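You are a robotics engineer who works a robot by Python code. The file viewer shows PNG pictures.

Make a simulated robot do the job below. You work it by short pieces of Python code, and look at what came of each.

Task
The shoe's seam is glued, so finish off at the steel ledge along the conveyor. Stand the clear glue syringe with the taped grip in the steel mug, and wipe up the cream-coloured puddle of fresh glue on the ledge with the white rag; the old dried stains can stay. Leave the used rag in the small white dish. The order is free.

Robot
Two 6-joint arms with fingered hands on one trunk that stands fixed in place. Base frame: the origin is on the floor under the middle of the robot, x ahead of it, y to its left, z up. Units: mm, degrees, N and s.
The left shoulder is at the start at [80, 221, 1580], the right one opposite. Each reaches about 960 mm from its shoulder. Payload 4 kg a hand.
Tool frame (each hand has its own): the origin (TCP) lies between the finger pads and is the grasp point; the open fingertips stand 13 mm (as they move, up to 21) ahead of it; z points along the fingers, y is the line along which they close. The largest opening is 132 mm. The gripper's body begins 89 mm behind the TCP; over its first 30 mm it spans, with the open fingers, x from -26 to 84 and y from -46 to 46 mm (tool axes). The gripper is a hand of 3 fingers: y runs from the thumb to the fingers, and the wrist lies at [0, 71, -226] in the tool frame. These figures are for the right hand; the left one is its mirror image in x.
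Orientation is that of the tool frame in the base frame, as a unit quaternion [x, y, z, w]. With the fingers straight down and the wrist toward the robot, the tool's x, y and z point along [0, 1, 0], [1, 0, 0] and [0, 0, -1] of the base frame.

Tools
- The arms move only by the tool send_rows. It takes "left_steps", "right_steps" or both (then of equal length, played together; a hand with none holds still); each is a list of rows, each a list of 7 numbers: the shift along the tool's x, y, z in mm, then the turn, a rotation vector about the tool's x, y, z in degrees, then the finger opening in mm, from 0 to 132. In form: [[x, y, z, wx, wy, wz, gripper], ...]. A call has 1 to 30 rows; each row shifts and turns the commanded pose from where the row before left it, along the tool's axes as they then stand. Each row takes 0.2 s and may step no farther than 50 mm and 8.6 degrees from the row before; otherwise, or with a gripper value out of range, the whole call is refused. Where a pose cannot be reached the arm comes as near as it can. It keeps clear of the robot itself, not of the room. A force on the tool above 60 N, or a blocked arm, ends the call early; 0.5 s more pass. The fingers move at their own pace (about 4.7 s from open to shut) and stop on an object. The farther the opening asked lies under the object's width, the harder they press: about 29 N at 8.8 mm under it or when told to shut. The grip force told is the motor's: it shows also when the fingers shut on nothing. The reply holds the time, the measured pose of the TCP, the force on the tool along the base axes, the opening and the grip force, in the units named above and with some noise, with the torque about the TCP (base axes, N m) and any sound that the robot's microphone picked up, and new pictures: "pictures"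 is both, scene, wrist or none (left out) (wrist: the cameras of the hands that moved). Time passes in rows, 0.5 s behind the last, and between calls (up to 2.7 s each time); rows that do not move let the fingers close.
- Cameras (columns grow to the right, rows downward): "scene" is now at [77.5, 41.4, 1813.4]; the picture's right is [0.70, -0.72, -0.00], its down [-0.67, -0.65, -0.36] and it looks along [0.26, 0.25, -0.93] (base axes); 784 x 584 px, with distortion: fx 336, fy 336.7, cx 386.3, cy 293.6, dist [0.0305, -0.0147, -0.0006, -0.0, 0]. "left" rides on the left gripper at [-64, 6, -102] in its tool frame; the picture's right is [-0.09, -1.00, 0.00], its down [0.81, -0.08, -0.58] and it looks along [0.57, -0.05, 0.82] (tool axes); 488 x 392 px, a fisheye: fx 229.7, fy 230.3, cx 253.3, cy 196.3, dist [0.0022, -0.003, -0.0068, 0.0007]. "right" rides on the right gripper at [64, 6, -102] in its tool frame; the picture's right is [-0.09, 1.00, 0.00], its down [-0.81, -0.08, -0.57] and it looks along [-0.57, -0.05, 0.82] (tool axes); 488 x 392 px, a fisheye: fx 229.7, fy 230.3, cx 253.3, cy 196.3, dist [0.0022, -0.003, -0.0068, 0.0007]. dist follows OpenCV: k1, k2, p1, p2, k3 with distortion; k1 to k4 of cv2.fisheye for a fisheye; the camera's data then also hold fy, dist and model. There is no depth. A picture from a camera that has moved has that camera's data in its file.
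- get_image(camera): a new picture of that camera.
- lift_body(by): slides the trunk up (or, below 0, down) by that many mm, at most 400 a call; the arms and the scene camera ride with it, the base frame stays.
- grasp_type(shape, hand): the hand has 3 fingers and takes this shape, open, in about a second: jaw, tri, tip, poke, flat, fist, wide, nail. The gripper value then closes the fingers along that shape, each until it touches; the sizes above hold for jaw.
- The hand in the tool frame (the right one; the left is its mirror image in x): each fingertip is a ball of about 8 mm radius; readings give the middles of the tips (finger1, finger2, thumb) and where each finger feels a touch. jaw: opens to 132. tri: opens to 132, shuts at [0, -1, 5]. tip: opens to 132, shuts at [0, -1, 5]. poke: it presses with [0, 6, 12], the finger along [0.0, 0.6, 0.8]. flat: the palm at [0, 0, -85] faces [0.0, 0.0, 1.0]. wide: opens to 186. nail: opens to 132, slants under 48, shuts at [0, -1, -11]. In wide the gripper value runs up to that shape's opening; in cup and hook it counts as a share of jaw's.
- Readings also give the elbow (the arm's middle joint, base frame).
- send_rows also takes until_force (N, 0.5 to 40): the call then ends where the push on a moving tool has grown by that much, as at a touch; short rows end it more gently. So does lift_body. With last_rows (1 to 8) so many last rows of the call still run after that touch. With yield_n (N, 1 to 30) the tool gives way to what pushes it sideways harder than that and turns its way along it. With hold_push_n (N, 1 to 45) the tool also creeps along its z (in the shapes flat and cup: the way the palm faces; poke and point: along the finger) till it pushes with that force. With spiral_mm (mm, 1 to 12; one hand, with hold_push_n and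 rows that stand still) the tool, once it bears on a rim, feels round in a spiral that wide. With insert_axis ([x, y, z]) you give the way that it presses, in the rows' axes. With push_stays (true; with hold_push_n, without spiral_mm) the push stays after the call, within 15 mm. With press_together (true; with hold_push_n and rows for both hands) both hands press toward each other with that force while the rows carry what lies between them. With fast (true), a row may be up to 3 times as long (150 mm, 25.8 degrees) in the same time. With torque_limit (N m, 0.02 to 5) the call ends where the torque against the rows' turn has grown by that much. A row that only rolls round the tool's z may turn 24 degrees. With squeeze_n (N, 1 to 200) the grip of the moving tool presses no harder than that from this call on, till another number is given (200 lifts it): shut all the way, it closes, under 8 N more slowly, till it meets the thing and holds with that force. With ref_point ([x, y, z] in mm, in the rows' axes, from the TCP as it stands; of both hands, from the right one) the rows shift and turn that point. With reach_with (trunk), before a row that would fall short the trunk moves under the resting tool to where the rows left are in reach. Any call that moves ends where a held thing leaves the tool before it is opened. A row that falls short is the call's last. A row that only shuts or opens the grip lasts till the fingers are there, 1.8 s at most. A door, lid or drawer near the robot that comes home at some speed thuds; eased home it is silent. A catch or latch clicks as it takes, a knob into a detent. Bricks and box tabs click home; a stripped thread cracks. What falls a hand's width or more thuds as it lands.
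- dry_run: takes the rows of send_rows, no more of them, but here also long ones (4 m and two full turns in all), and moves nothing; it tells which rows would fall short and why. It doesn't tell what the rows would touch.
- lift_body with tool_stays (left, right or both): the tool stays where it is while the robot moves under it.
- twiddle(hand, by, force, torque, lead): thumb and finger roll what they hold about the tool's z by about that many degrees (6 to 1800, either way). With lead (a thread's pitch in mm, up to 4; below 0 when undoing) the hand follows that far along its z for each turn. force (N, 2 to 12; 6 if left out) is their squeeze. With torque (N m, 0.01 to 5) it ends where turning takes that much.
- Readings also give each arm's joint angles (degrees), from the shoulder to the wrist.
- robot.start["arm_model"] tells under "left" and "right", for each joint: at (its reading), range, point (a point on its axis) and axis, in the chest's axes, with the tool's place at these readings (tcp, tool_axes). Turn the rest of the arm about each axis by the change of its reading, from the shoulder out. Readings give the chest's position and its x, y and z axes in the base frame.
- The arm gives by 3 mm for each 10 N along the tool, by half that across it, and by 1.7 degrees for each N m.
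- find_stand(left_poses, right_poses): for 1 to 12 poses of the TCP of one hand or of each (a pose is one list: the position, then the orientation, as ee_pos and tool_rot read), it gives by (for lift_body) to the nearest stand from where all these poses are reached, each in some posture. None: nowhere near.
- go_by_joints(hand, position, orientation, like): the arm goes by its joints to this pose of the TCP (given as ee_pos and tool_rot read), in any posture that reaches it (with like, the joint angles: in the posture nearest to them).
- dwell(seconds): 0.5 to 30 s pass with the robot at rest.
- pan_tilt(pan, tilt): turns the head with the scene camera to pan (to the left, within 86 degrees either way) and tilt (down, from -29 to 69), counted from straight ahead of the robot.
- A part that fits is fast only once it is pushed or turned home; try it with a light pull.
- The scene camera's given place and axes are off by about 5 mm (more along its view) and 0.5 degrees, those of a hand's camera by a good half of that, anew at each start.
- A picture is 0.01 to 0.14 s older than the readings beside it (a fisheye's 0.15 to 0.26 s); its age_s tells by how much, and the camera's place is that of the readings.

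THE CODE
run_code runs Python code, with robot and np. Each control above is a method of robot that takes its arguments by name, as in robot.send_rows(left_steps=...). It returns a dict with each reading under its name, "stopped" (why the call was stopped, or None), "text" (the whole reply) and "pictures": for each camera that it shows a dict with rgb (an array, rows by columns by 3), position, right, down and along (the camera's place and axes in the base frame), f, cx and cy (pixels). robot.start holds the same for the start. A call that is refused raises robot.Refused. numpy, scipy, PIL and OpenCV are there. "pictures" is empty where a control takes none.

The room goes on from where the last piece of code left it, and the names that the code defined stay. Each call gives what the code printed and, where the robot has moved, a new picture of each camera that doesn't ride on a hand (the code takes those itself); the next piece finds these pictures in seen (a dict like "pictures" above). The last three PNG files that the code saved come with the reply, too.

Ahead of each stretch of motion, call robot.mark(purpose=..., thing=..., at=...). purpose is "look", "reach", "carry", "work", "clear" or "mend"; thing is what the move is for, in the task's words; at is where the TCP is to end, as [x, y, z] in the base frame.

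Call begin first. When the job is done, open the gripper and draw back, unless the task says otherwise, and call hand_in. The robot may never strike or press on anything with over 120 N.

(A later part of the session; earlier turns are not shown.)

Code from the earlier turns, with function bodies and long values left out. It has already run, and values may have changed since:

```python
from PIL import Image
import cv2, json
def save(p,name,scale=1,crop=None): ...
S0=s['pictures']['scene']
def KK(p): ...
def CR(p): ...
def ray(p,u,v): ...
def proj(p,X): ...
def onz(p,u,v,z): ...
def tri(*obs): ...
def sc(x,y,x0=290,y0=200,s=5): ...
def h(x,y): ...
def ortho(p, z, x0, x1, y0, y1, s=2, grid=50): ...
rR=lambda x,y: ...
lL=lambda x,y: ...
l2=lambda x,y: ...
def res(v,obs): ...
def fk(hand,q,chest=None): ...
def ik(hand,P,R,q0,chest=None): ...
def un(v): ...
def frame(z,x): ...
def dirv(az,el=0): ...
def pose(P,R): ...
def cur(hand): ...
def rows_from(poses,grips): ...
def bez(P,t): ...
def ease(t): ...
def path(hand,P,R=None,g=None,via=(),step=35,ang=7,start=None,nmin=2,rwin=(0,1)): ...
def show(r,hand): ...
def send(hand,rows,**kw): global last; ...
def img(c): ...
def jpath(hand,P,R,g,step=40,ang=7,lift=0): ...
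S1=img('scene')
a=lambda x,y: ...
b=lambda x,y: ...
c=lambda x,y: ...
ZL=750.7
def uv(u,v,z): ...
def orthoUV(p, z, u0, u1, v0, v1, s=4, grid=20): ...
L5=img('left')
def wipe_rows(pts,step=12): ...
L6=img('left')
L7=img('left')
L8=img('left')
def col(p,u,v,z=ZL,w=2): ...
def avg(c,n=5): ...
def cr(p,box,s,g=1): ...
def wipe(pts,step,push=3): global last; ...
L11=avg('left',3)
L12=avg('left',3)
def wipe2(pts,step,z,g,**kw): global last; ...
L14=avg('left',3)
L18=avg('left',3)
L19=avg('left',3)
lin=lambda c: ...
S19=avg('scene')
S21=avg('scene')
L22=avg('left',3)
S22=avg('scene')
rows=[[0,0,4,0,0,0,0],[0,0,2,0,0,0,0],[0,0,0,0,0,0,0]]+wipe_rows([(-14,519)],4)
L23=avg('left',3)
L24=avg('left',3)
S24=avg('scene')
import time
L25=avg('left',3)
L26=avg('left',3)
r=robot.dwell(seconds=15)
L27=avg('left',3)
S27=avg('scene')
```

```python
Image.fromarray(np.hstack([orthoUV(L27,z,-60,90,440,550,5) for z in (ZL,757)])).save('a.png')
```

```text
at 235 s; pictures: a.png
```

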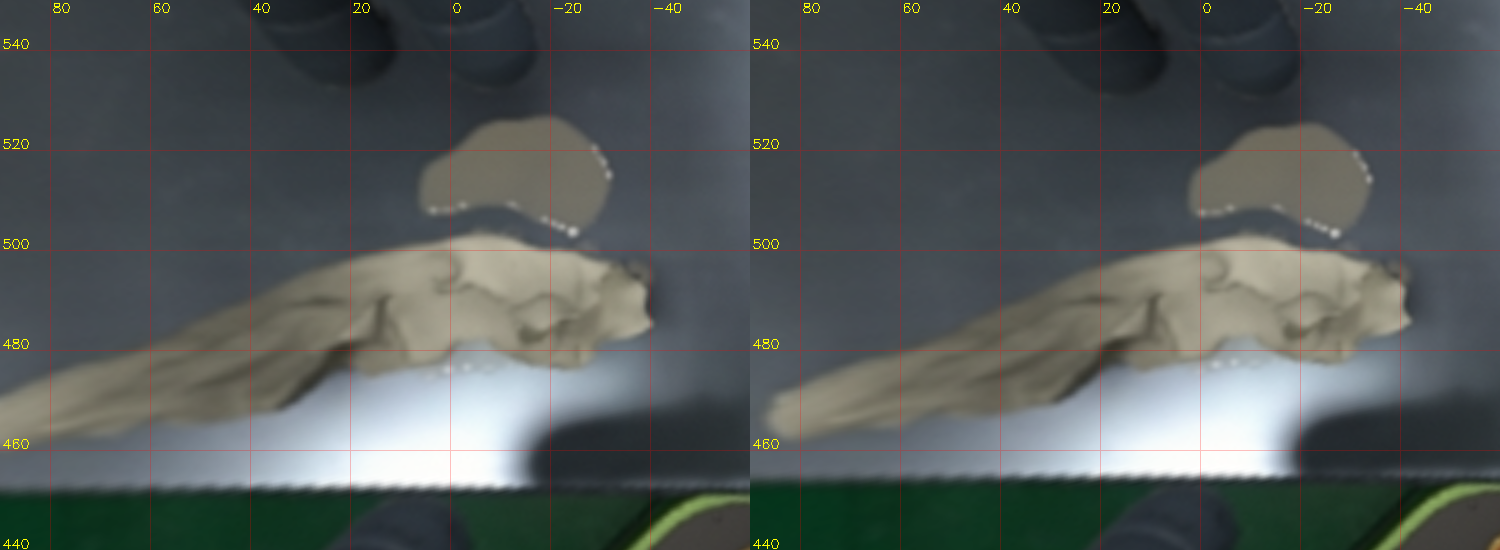

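```python
P=uv(24,487,766)
robot.mark(purpose='reach',thing='white rag',at=list(map(float,P)))
p0,R=cur('left')
rows=path('left',P,R,36,via=[uv(24,487,783)],step=10)+[[0,0,0,0,0,0,13]]
r=send('left',rows,squeeze_n=4)
L28=avg('left',3);save(L28,'l.png',2.5)
```

```text
t 237.9 stopped None
  ee_pos [327.2, 362.6, 765.5]
  tool_rot [0.385, 0.923, 0.001, 0.001]
  ft_force [0.7, -0.1, -0.3]
  ft_torque [0.01, 0.01, 0.03]
  grip_width 18.4
  grip_force 3.8
  fingertips [[-11.8, 15.1, 3.7], [12.8, 14.0, 3.8], [0.2, -15.4, 3.3]]
  joint angles [32.6, 7.3, 0.0, 49.2, 7.8, -95.6, 10.1]
  chest [4.1, 1.9, 1580.0]
  + left joints allow a turn about the tool's z of [180.0, -150.0]
at 238 s; pictures: scene, l.png
```

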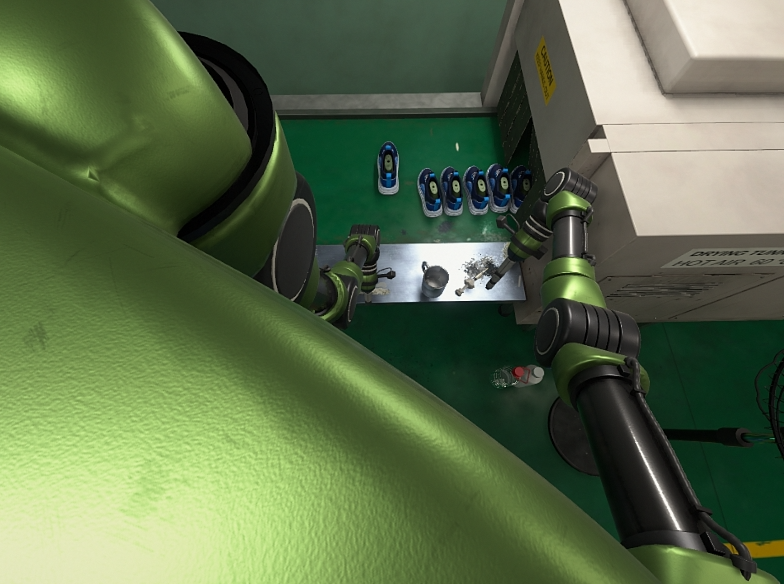

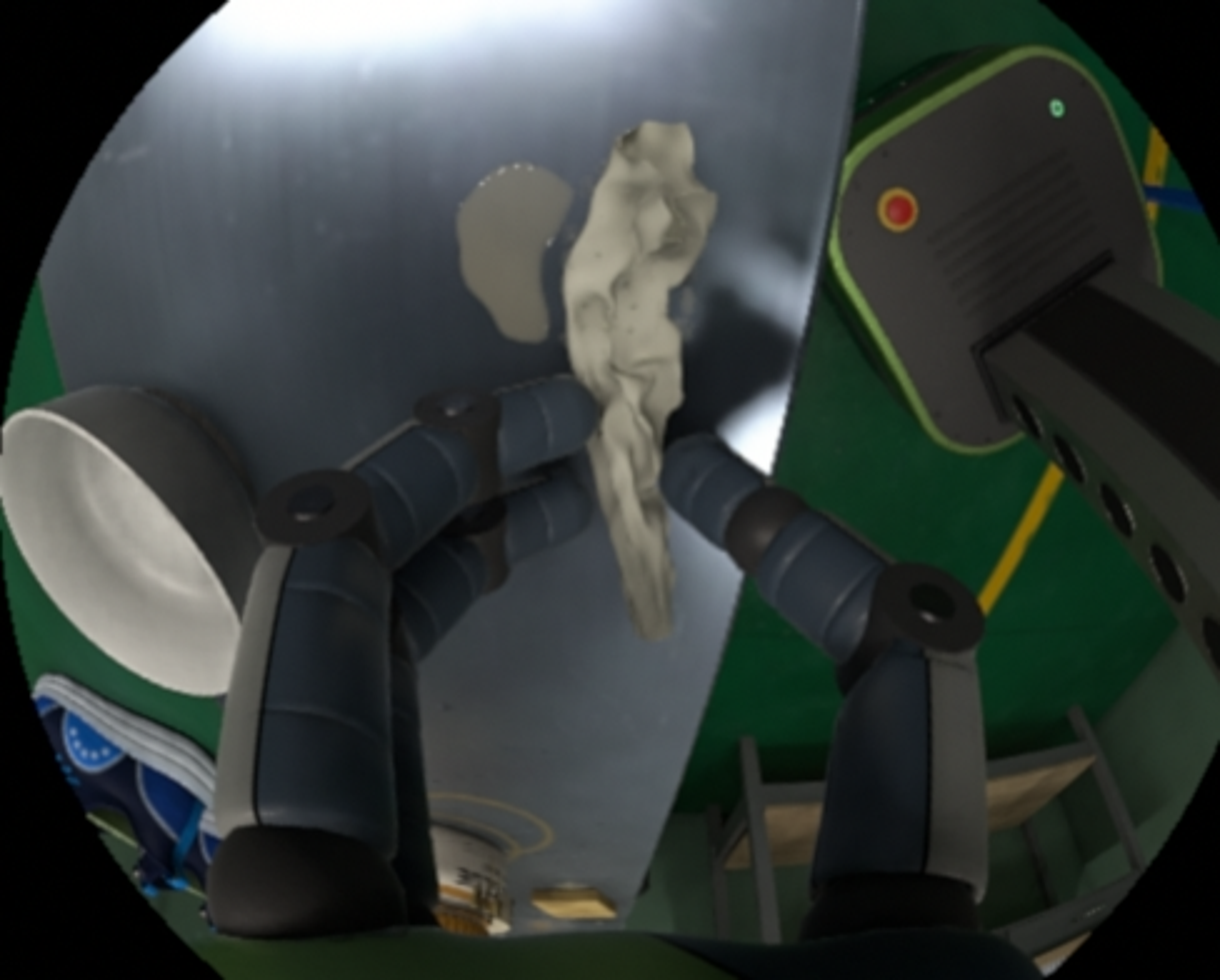

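```python
wipe2([(24,511)],4,765.5,13)
L29=avg('left',3)
r=robot.dwell(seconds=18);last=r
L30=avg('left',3)
Image.fromarray(np.hstack([orthoUV(p,ZL,-60,80,440,550,5,0) for p in (L29,L30)])).save('a.png')
save(L30,'l.png',2.5)
S30=avg('scene');save(S30,'s.png',10,(330,250,460,320))
```

```text
6
239.8 None 20.6 509.1 765.8 [0.4, -1.4, -0.4] None 11.5 1.1 [[-12.3, 12.7, 5.4], [12.5, 13.9, 5.5], [0.5, -13.5, 3.5]]
at 258 s; pictures: scene, a.png, l.png, s.png
```

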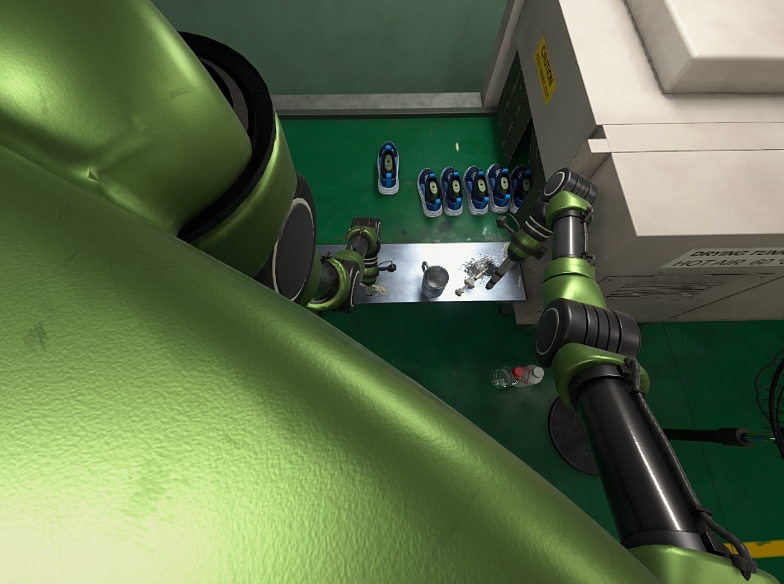

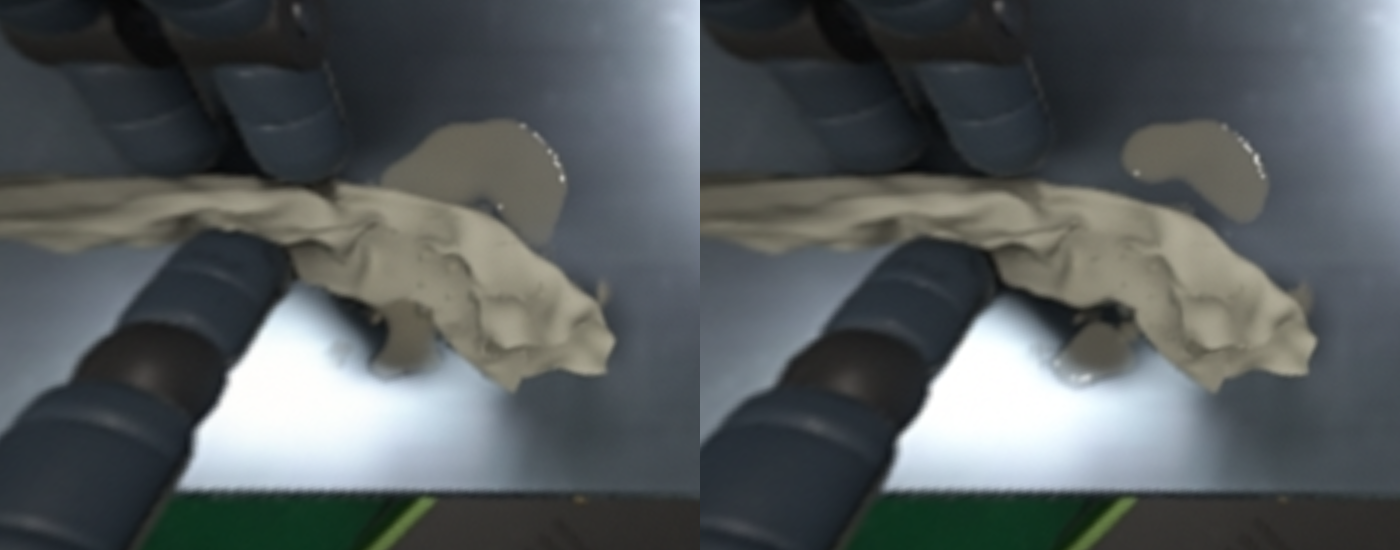

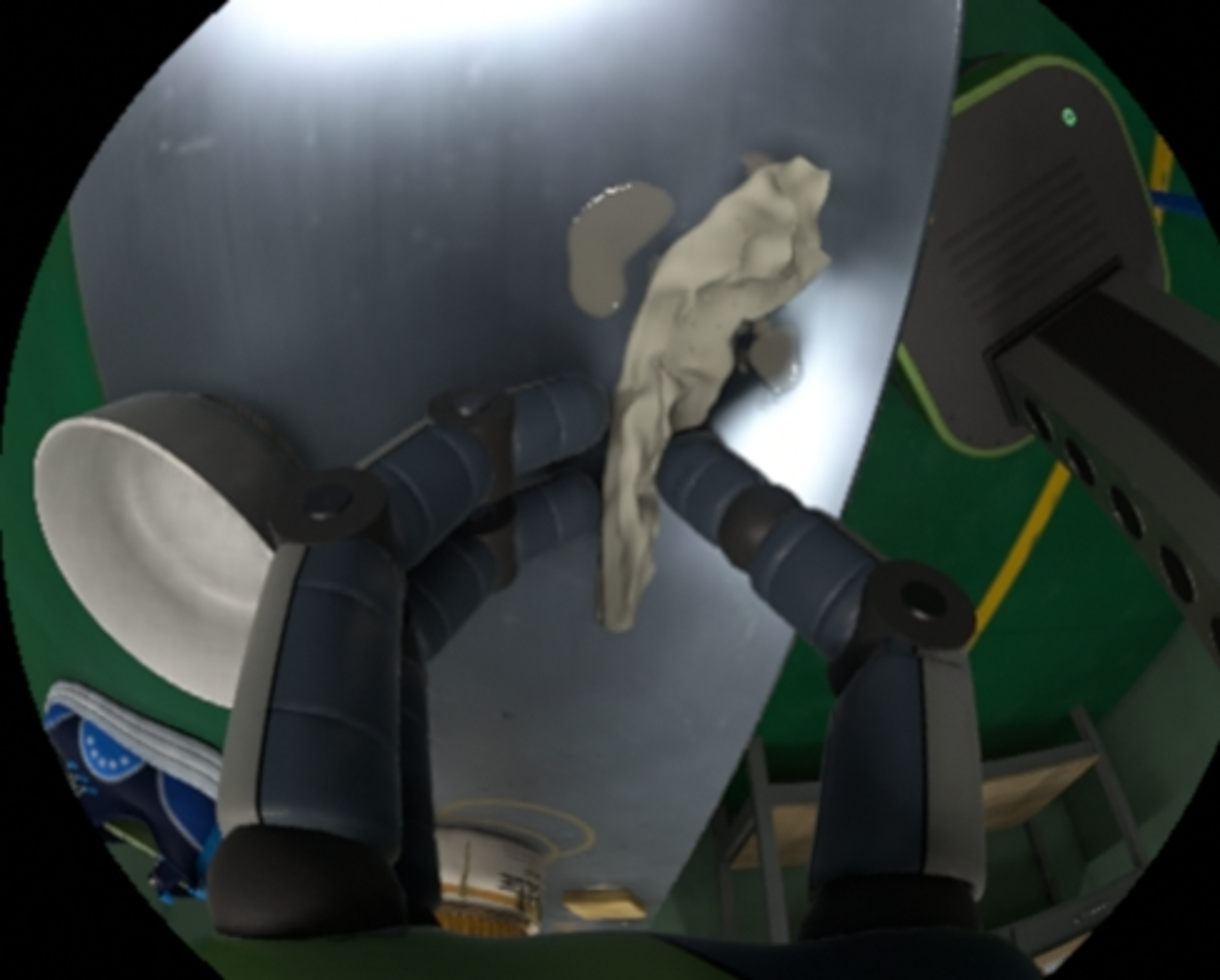

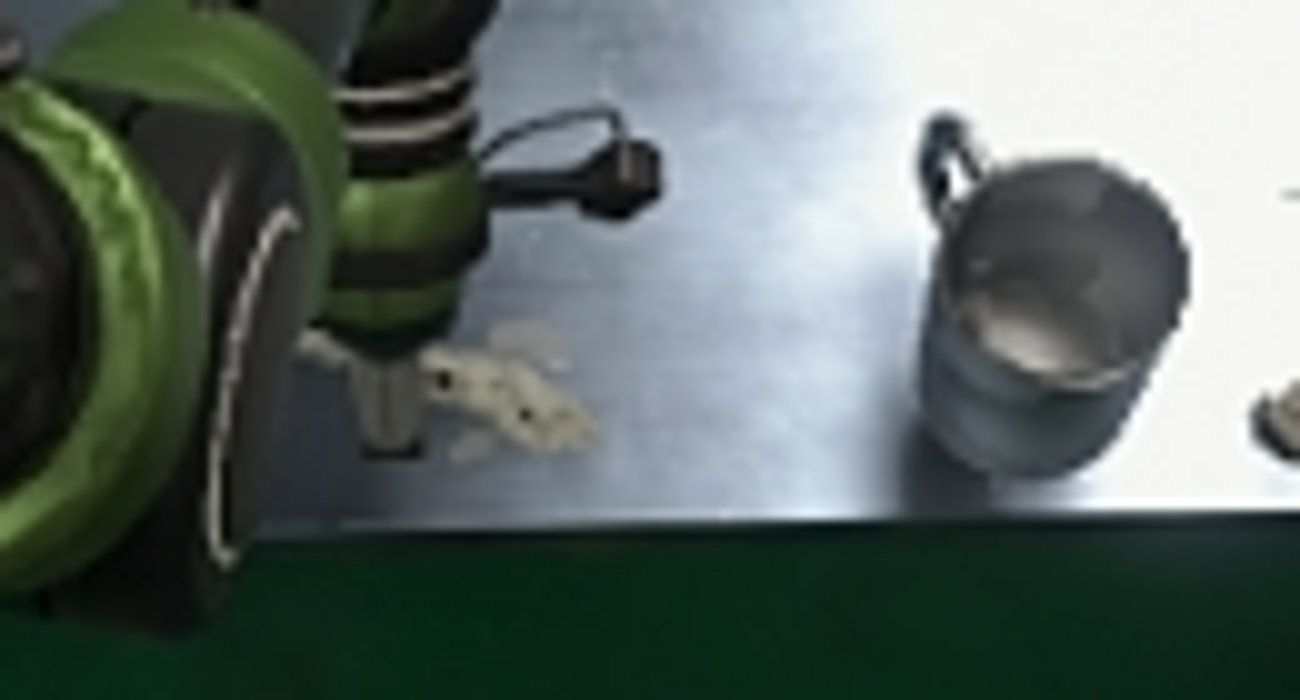

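```python
wipe2([(20,535)],4,765.6,13)
L31=avg('left',3)
Image.fromarray(np.hstack([orthoUV(p,ZL,-60,80,450,560,5) for p in (L30,L31)])).save('a.png')
```

```text
7
259.5 None 20.0 536.3 766.6 [0.8, 0.5, 0.0] [None, [13.1, 44.7, -22.4], None] 12.1 0.3 [[-12.3, 12.7, 5.4], [12.5, 13.9, 5.5], [0.3, -13.7, 4.0]]
at 260 s; pictures: scene, a.png
```

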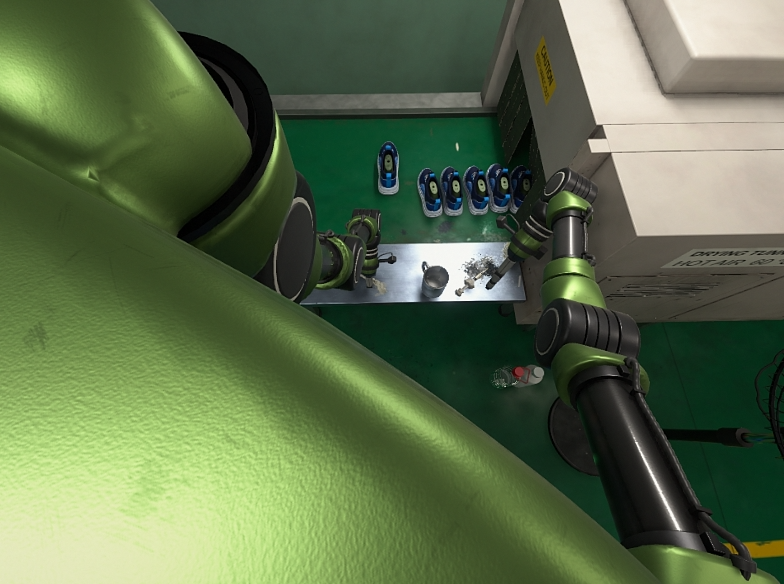

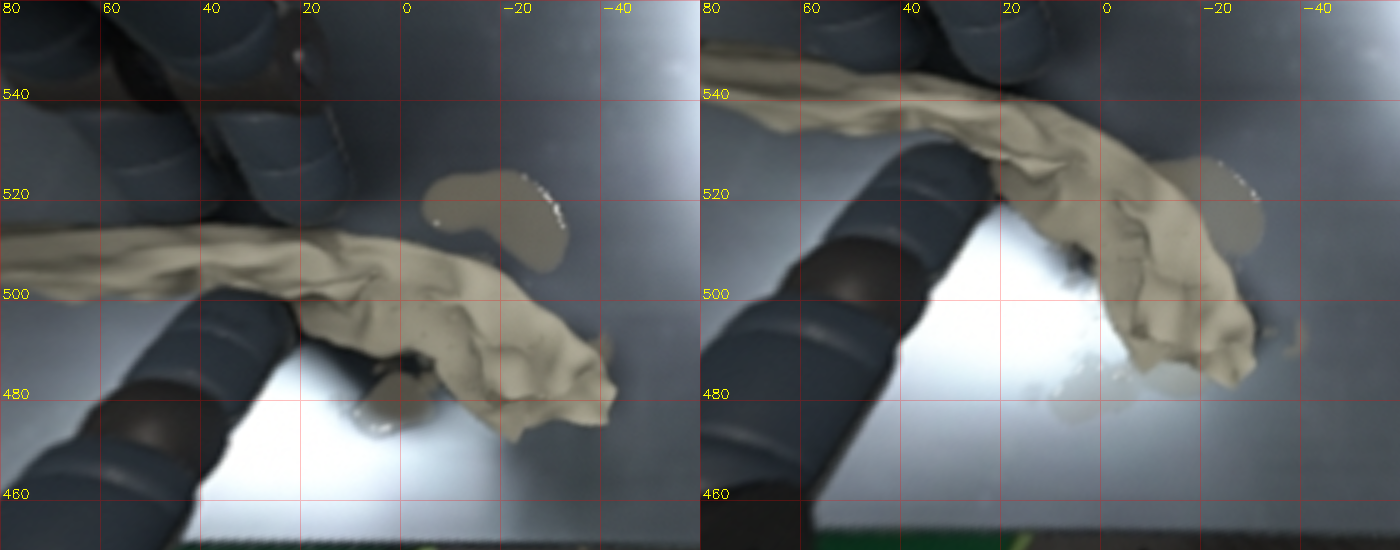

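```python
wipe2([(14,531),(0,532)],4,766,12)
L32=avg('left',3)
r=robot.dwell(seconds=18);last=r
L33=avg('left',3)
Image.fromarray(np.hstack([orthoUV(p,ZL,-70,70,450,560,5) for p in (L32,L33)])).save('a.png')
save(L33,'l.png',2.5)
S33=avg('scene');save(S33,'s.png',10,(330,250,460,320))
```

```text
7
261.3 None 0.0 531.9 764.0 [-0.1, -0.5, 0.3] None 13.6 0.1 [[-11.5, 13.7, 5.1], [11.9, 13.7, 4.9], [-0.4, -15.3, 4.2]]
at 279 s; pictures: scene, a.png, l.png, s.png
```

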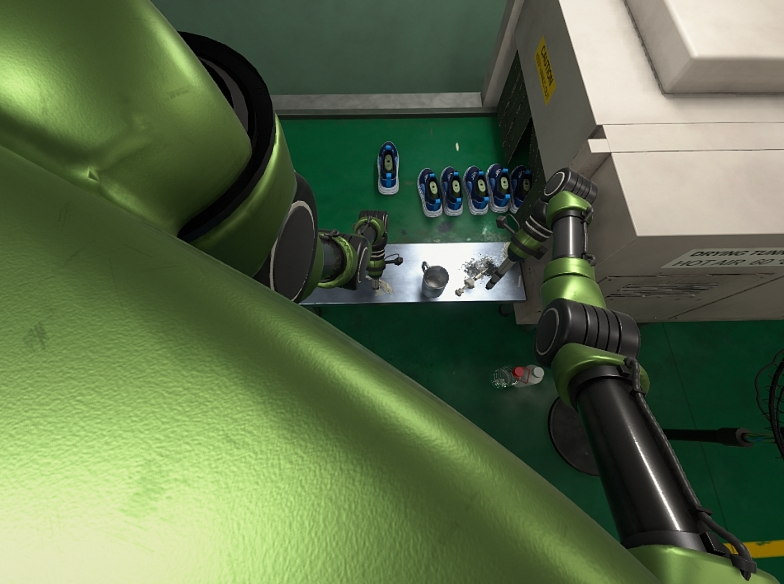

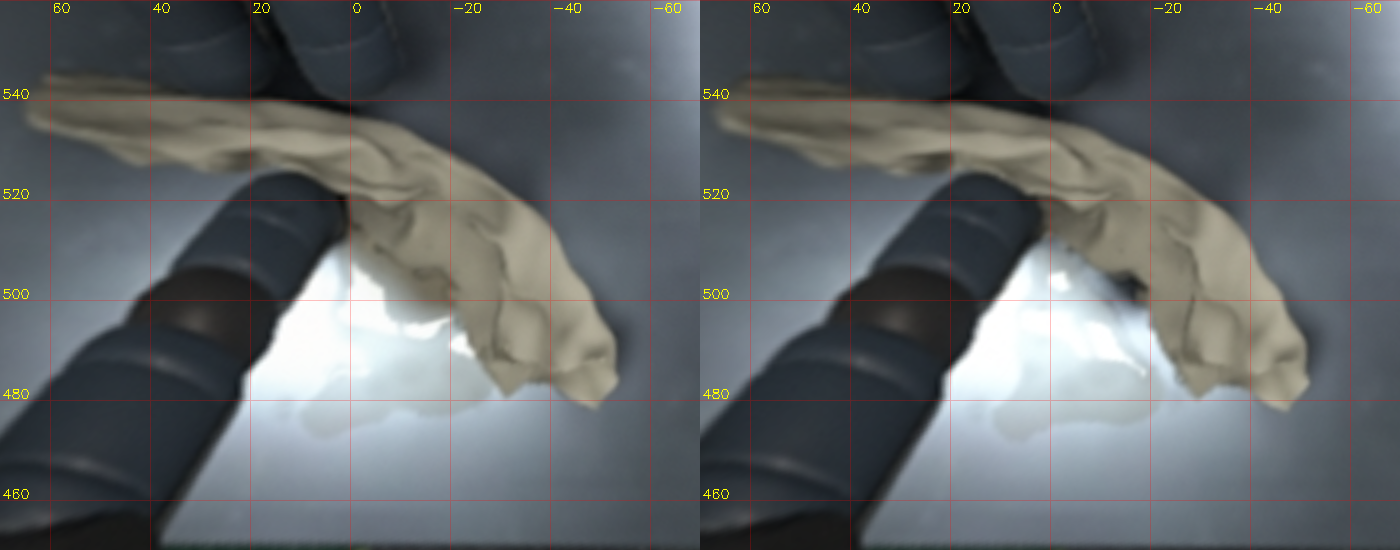

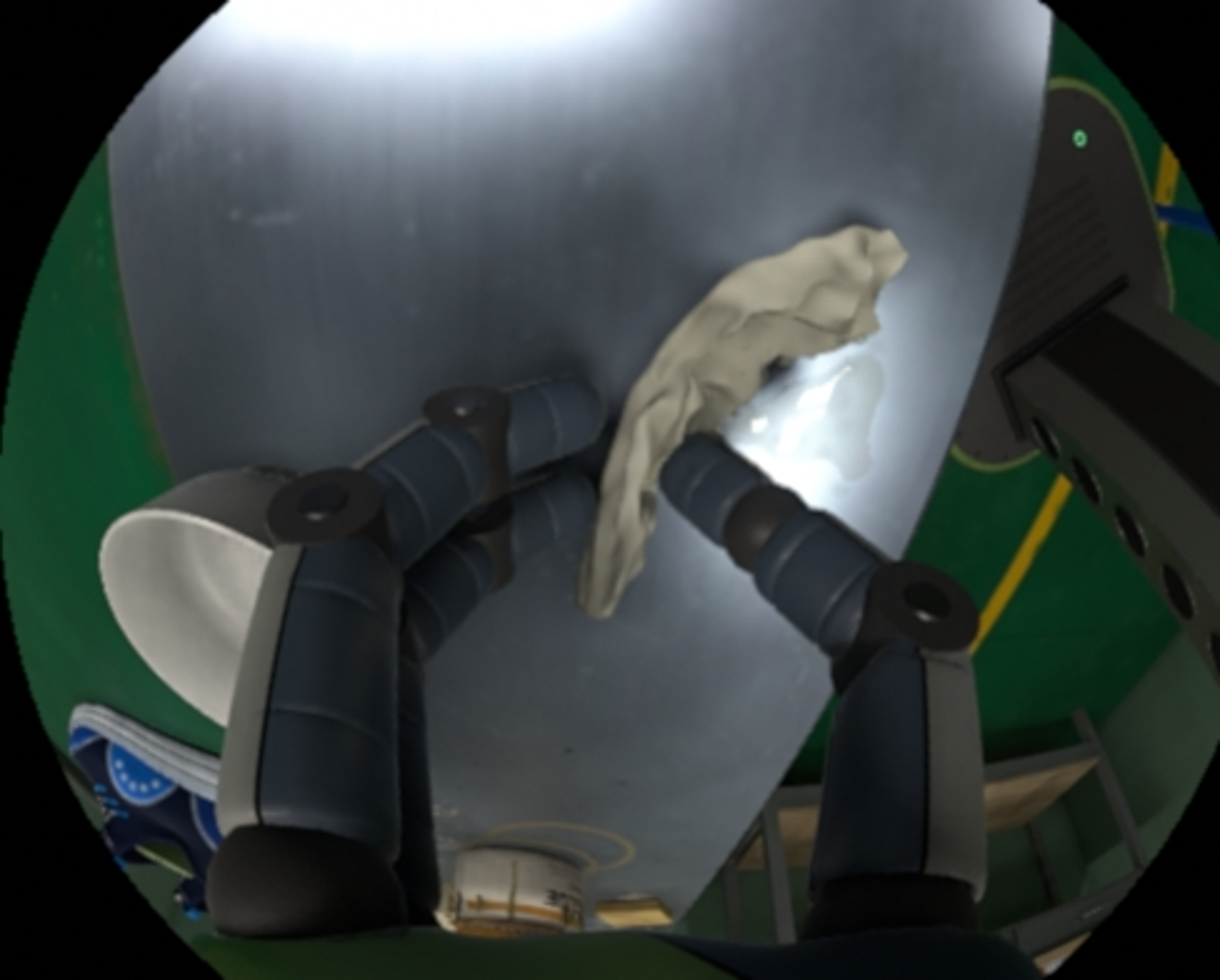

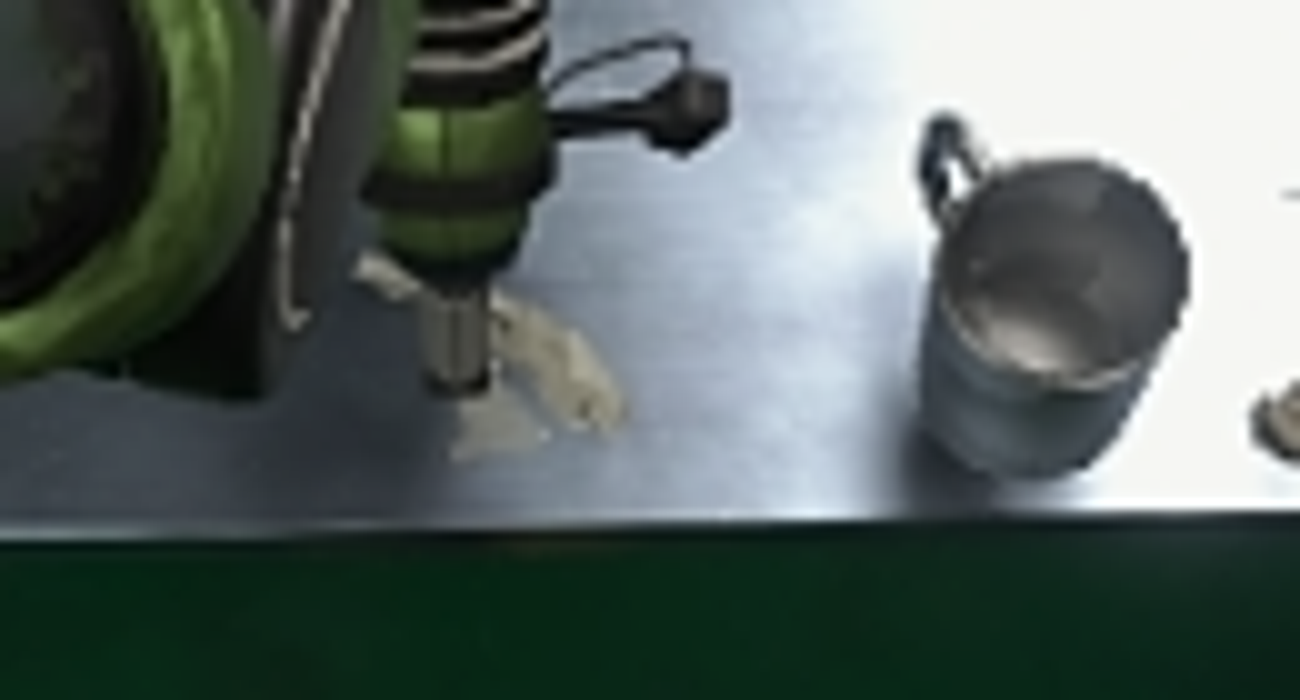

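```python
robot.mark(purpose='work',thing='puddle of fresh glue',at=list(map(float,uv(8,524,800))))
r=send('left',[[0,0,-0.5,0,0,0,0],[0,0,0,0,0,0,0],[0,0,0,0,0,0,0],[0,0,0,0,0,0,0],[0,0,0,0,0,0,0]],squeeze_n=4)
L34=avg('left',3);save(L34,'l.png',2.5)
```

```text
t 281.5 stopped None
  ee_pos [376.0, 377.5, 766.3]
  tool_rot [0.385, 0.923, 0.001, 0.001]
  ft_force [-0.8, -0.6, 4.4]
  ft_torque [-0.02, -0.04, -0.04]
  grip_width 0.0
  grip_force 3.8
  fingertips [[-12.6, 5.2, 6.8], [12.2, 4.4, 6.1], [0.1, -6.8, 5.2]]
  joint angles [30.8, 19.2, 0.0, 31.8, 8.9, -89.9, 10.7]
  chest [4.2, 0.9, 1580.0]
  + left_mean force [-1.01, -0.13, 5.04]
  + left_touch [[-10.6, 4.4, 15.2], None, [0.5, -7.3, 14.6]]
  + right_mean force [-0.09, 0.18, -0.08]
  + left joints allow a turn about the tool's z of [180.0, -150.0]
at 282 s; pictures: scene, l.png
```

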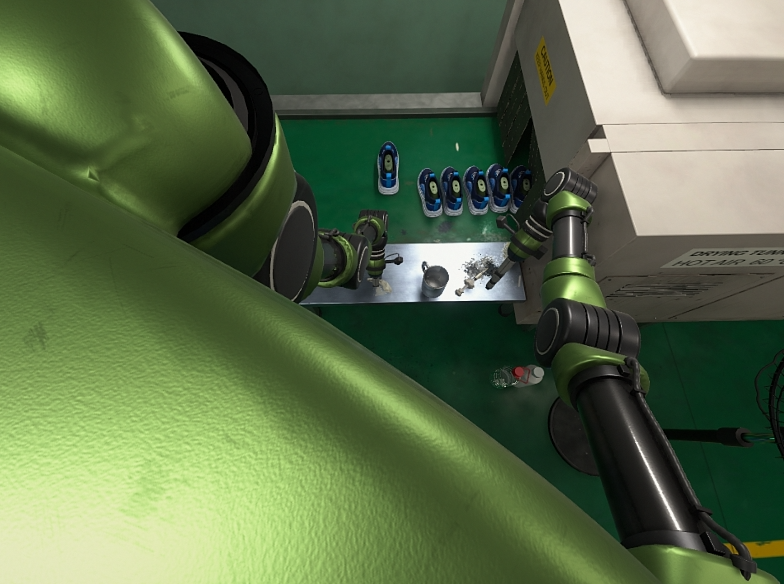

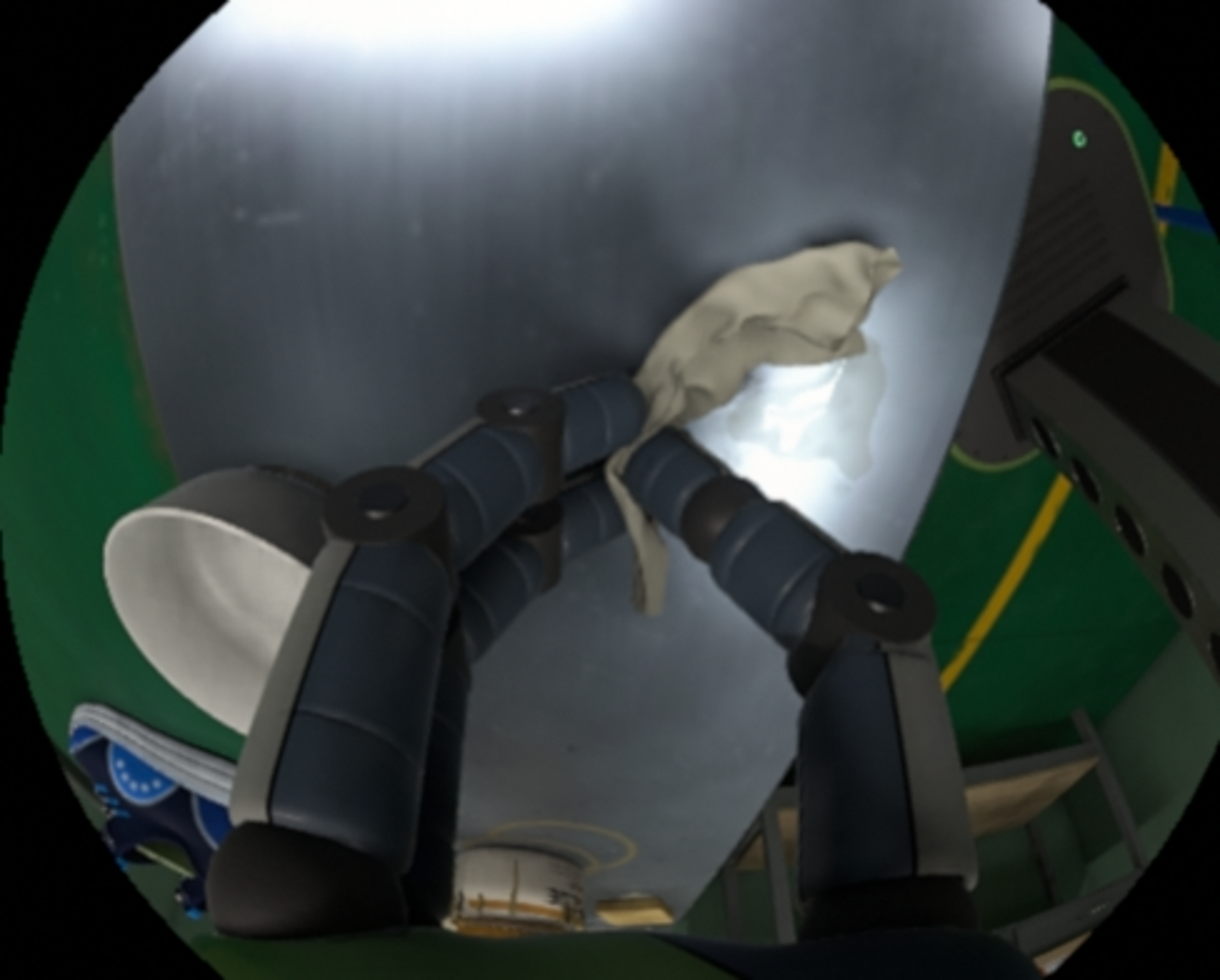

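```python
P=uv(26,512,797)
robot.mark(purpose='work',thing='puddle of fresh glue',at=list(map(float,P)))
p0,R=cur('left')
r=send('left',path('left',P,R,0,via=[uv(1,532,800),uv(3,530,802)],step=10))
L35=avg('left',3);save(L35,'l.png',2.5)
Image.fromarray(orthoUV(L35,ZL,-70,90,450,560,5)).save('a.png')
S35=avg('scene');save(S35,'s.png',10,(330,250,460,320))
```

```text
t 283.6 stopped None
  ee_pos [342.8, 380.0, 796.5]
  tool_rot [0.385, 0.923, 0.002, 0.001]
  ft_force [-0.1, 0.1, 0.0]
  ft_torque [0.0, 0.01, 0.03]
  grip_width 0.0
  grip_force 4.6
  fingertips [[-12.6, 5.2, 6.8], [12.2, 4.4, 6.1], [0.1, -6.8, 5.2]]
  joint angles [33.7, 7.4, 0.0, 55.4, 7.2, -101.9, 10.0]
  chest [4.3, 1.2, 1580.0]
  + left joints allow a turn about the tool's z of [180.0, -150.0]
at 284 s; pictures: scene, l.png, a.png, s.png
```

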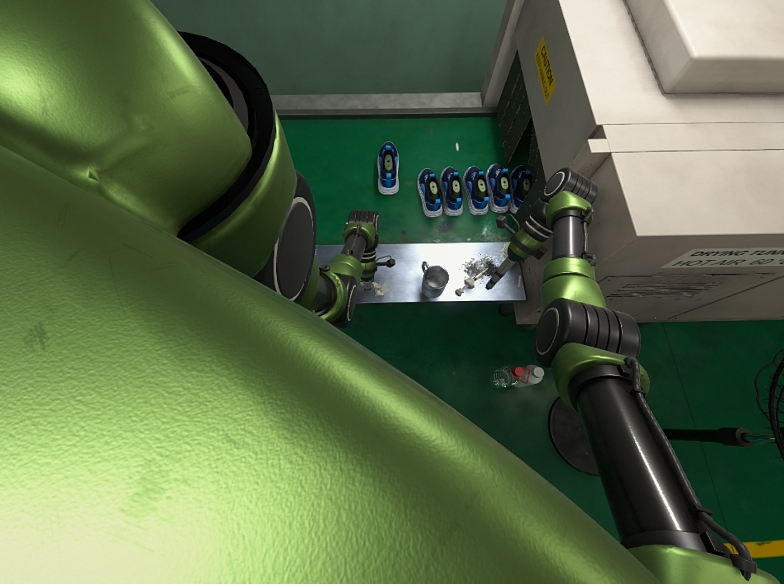

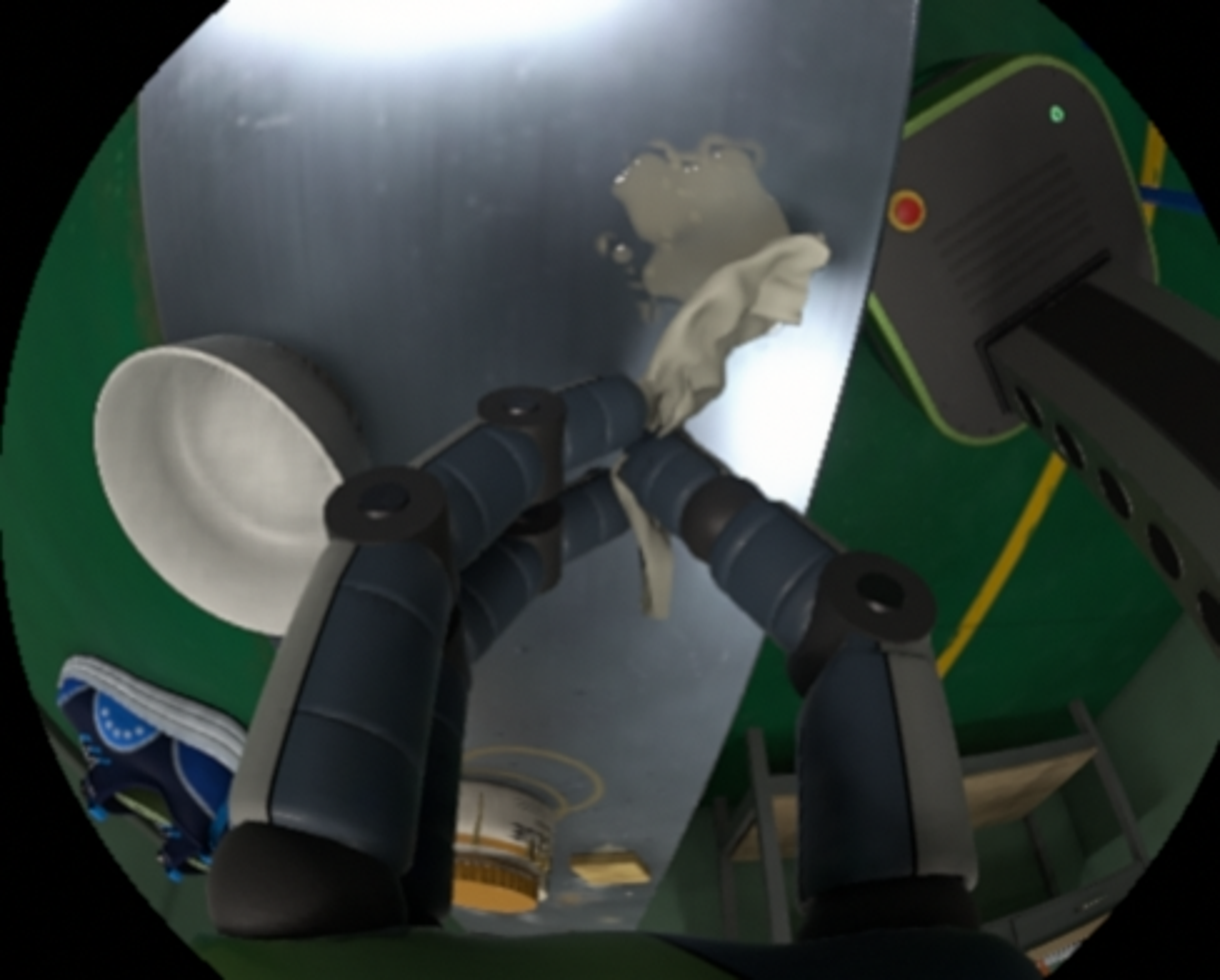

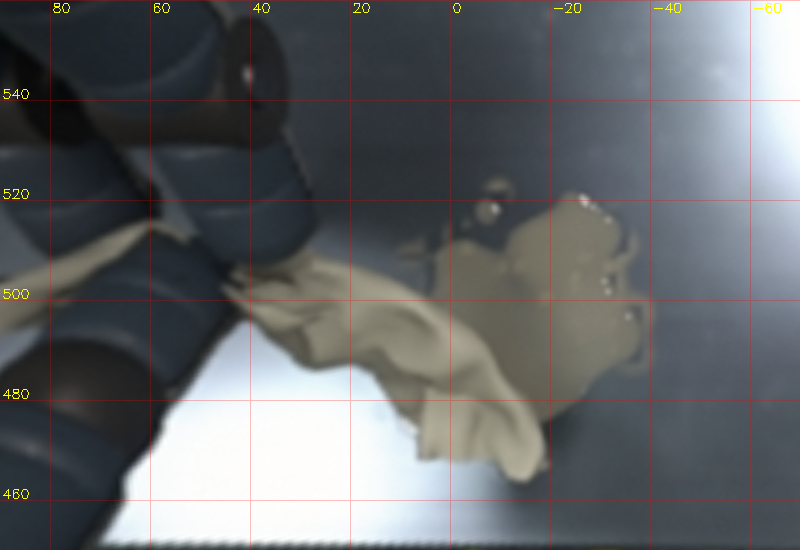

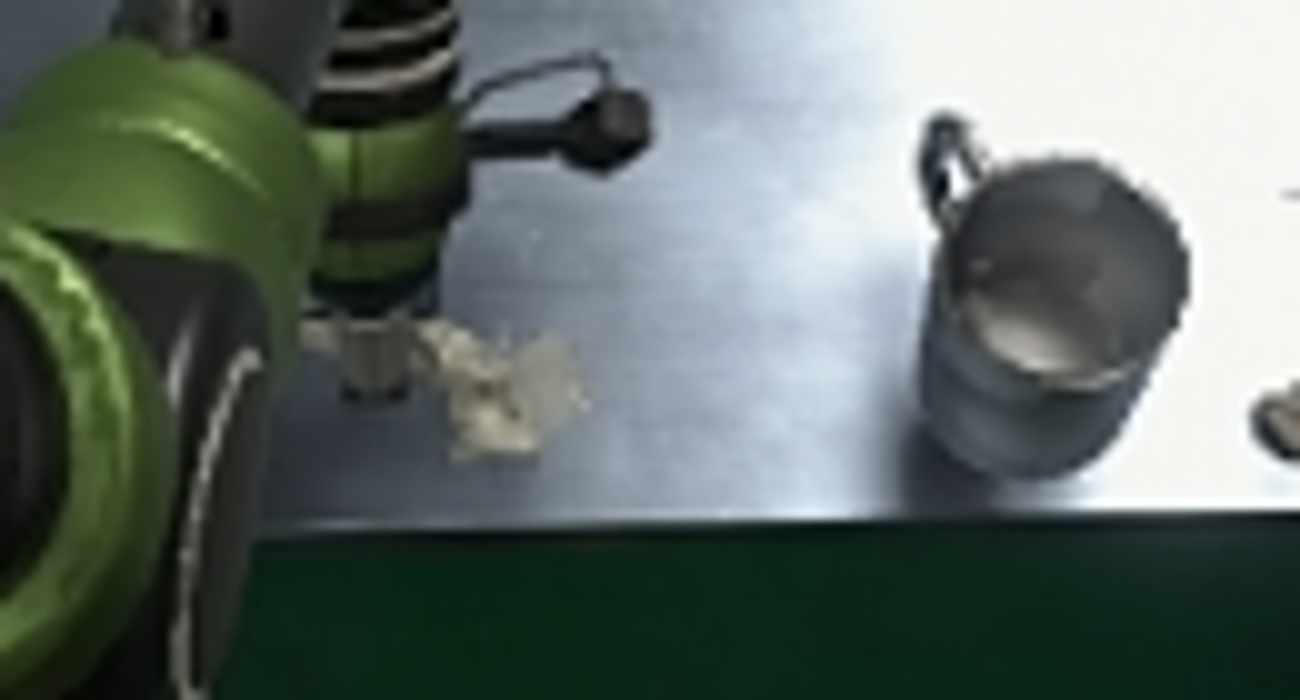

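```python
def unmix(p,u,v,u0,v0):
    c1=lin(col(p,u,v,w=3));c0=lin(col(p,u0,v0,w=3));G=np.array([1,.88,.55])
    return np.round(np.linalg.lstsq(np.c_[G,c0/c0[0]],c1,rcond=None)[0],3).tolist()
print('film',unmix(L35,-24,503,-24,535),unmix(L19,-22,503,-22,535),unmix(L27,-20,517,-38,530),unmix(L5,-15,505,-15,535))
P=uv(-46,499,767.5)
robot.mark(purpose='work',thing='puddle of fresh glue',at=list(map(float,P)))
p0,R=cur('left')
r=send('left',path('left',P,R,0,via=[uv(-44,499,800)],step=14))
L36=avg('left',3)
r=robot.dwell(seconds=30);last=r
L37=avg('left',3)
Image.fromarray(np.hstack([cr(p,(170,80,380,290),3,1.2) for p in (L36,L37)])).save('a.png')
S37=avg('scene');save(S37,'s.png',10,(330,250,460,320))
```

```text
film [0.175, 0.036] [0.129, 0.076] [0.123, 0.031] [0.261, 0.047]
t 285.7 stopped None
  ee_pos [386.0, 321.1, 767.6]
  tool_rot [0.385, 0.923, 0.001, 0.001]
  ft_force [0.1, 1.2, -0.2]
  ft_torque [0.0, -0.01, 0.0]
  grip_width 0.0
  grip_force 3.7
  fingertips [[-12.6, 5.2, 6.8], [12.2, 4.4, 6.1], [0.1, -6.8, 5.2]]
  joint angles [22.6, 14.3, 0.0, 39.8, 14.0, -91.6, 17.7]
  chest [5.0, 1.2, 1580.0]
  + left joints allow a turn about the tool's z of [190.0, -140.0]
at 316 s; pictures: scene, a.png, s.png
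```

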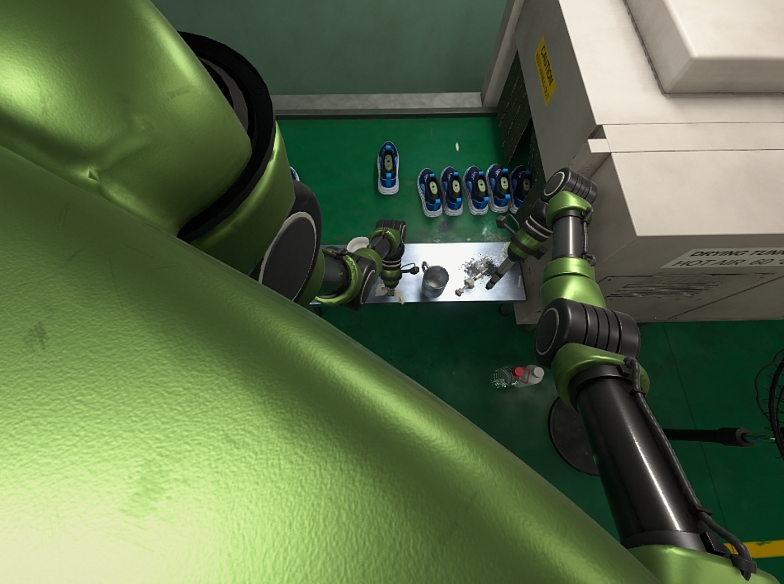

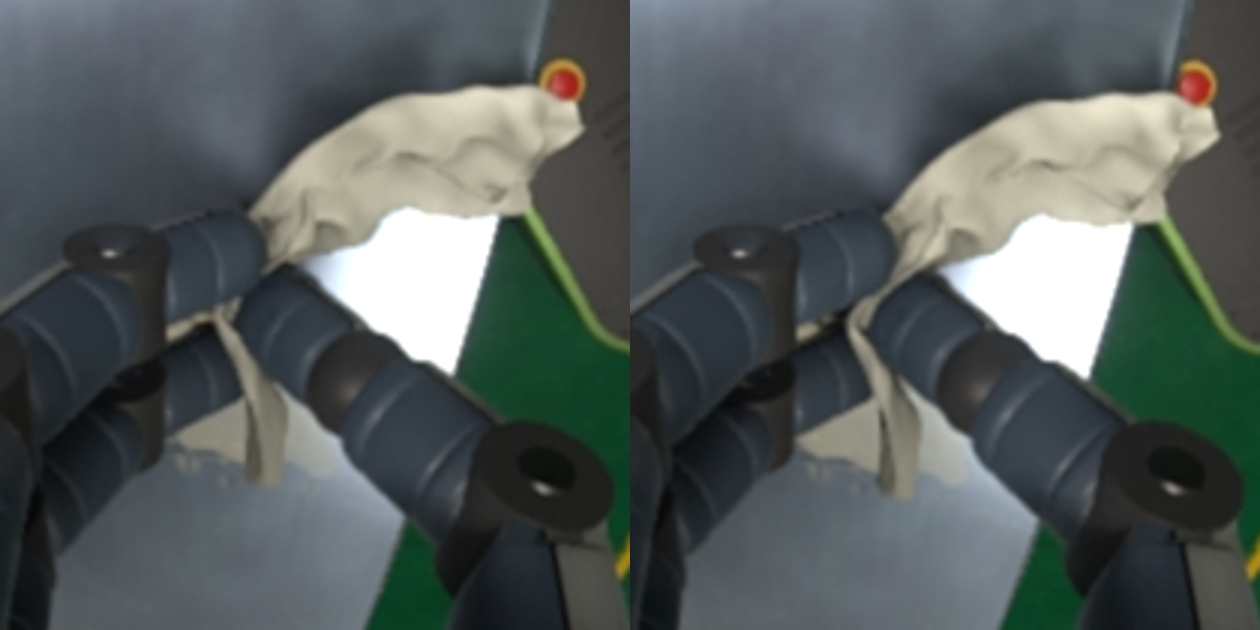

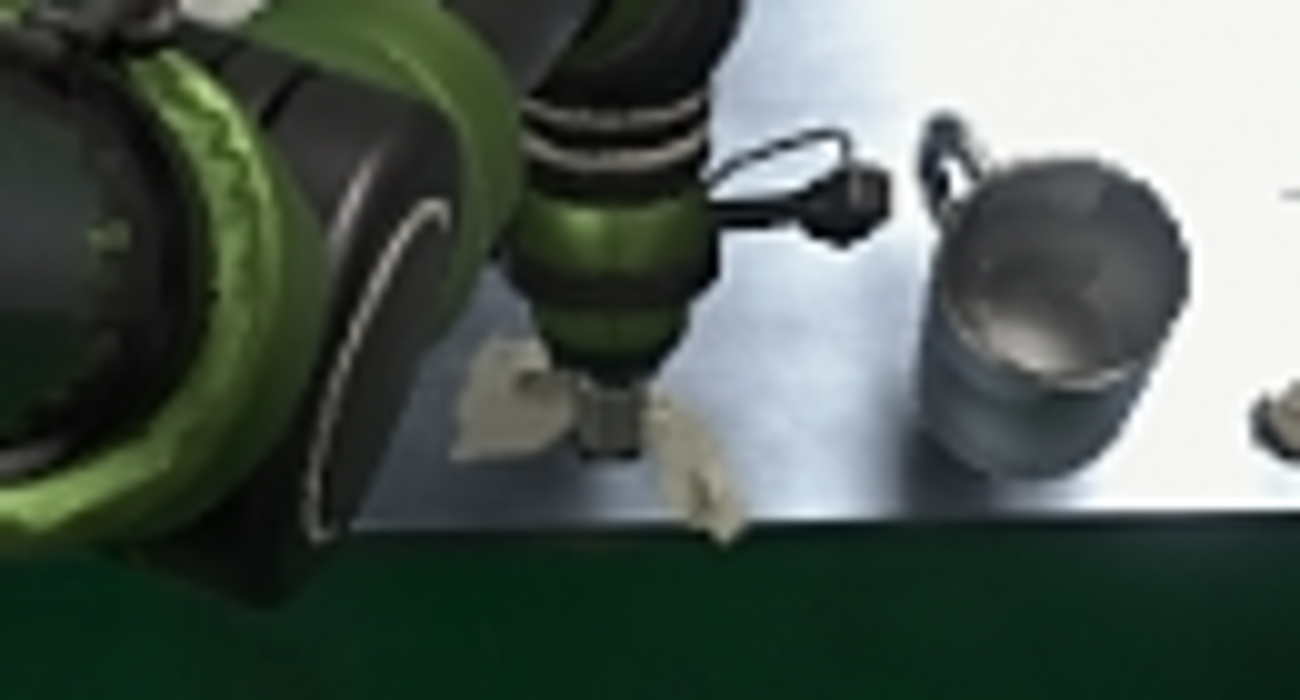

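```python
def srgb(c):
    c=np.asarray(c,float)/255;return np.where(c<.04045,c/12.92,((c+.055)/1.055)**2.4)
def trans(p,poly,ref):
    m=np.zeros(p['rgb'].shape[:2],np.uint8)
    cv2.fillPoly(m,[proj(p,[uv(u,v,ZL) for u,v in poly]).round().astype(np.int32)],1);m[112:]=0;m=m>0
    Pp=cv2.GaussianBlur(srgb(p['rgb']),(0,0),1);B=cv2.GaussianBlur(srgb(ref['rgb']),(0,0),1)
    g=Pp[20:90,130:180].mean()/B[20:90,130:180].mean()
    out=[]
    for c in range(3):
        T,A=np.polyfit(B[...,c][m]*g,Pp[...,c][m],1);out.append((round(T,2),round(A,3)))
    return round(g,2),out,Pp[m].mean(0).round(3).tolist(),(B[m].mean(0)*g).round(3).tolist()
poly=[(5,488),(-17,488),(-19,514),(5,514)]
for n,p in (('5',L5),('6',L6),('7',L7),('8',L8),('11',L11),('12',L12),('14',L14),('18',L18),('19',L19)):
    print(n,str(trans(p,poly,L24)).replace('np.float64',''))
```

```text
5 ((0.51), [((0.33), (0.255)), ((0.34), (0.225)), ((0.32), (0.146))], [0.281, 0.257, 0.183], [0.079, 0.095, 0.115])
6 ((0.59), [((0.62), (0.218)), ((0.55), (0.193)), ((0.43), (0.127))], [0.248, 0.225, 0.158], [0.049, 0.059, 0.07])
7 ((0.67), [((-0.05), (0.214)), ((0.16), (0.188)), ((0.39), (0.12))], [0.212, 0.197, 0.146], [0.046, 0.055, 0.066])
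8 ((0.58), [((0.84), (0.155)), ((0.77), (0.137)), ((0.65), (0.09))], [0.185, 0.171, 0.124], [0.036, 0.044, 0.052])
11 ((0.58), [((0.46), (0.158)), ((0.49), (0.145)), ((0.53), (0.098))], [0.186, 0.181, 0.146], [0.062, 0.074, 0.09])
12 ((0.56), [((0.53), (0.147)), ((0.55), (0.136)), ((0.55), (0.095))], [0.18, 0.176, 0.144], [0.062, 0.073, 0.09])
14 ((0.62), [((0.76), (0.15)), ((0.69), (0.139)), ((0.58), (0.098))], [0.198, 0.191, 0.152], [0.063, 0.075, 0.092])
18 ((0.53), [((0.69), (0.118)), ((0.67), (0.11)), ((0.59), (0.08))], [0.166, 0.165, 0.14], [0.07, 0.083, 0.102])
19 ((0.62), [((1.04), (0.108)), ((0.96), (0.099)), ((0.78), (0.071))], [0.162, 0.158, 0.13], [0.052, 0.062, 0.076])
at 316 s; pictures: none, as the robot has not moved
```

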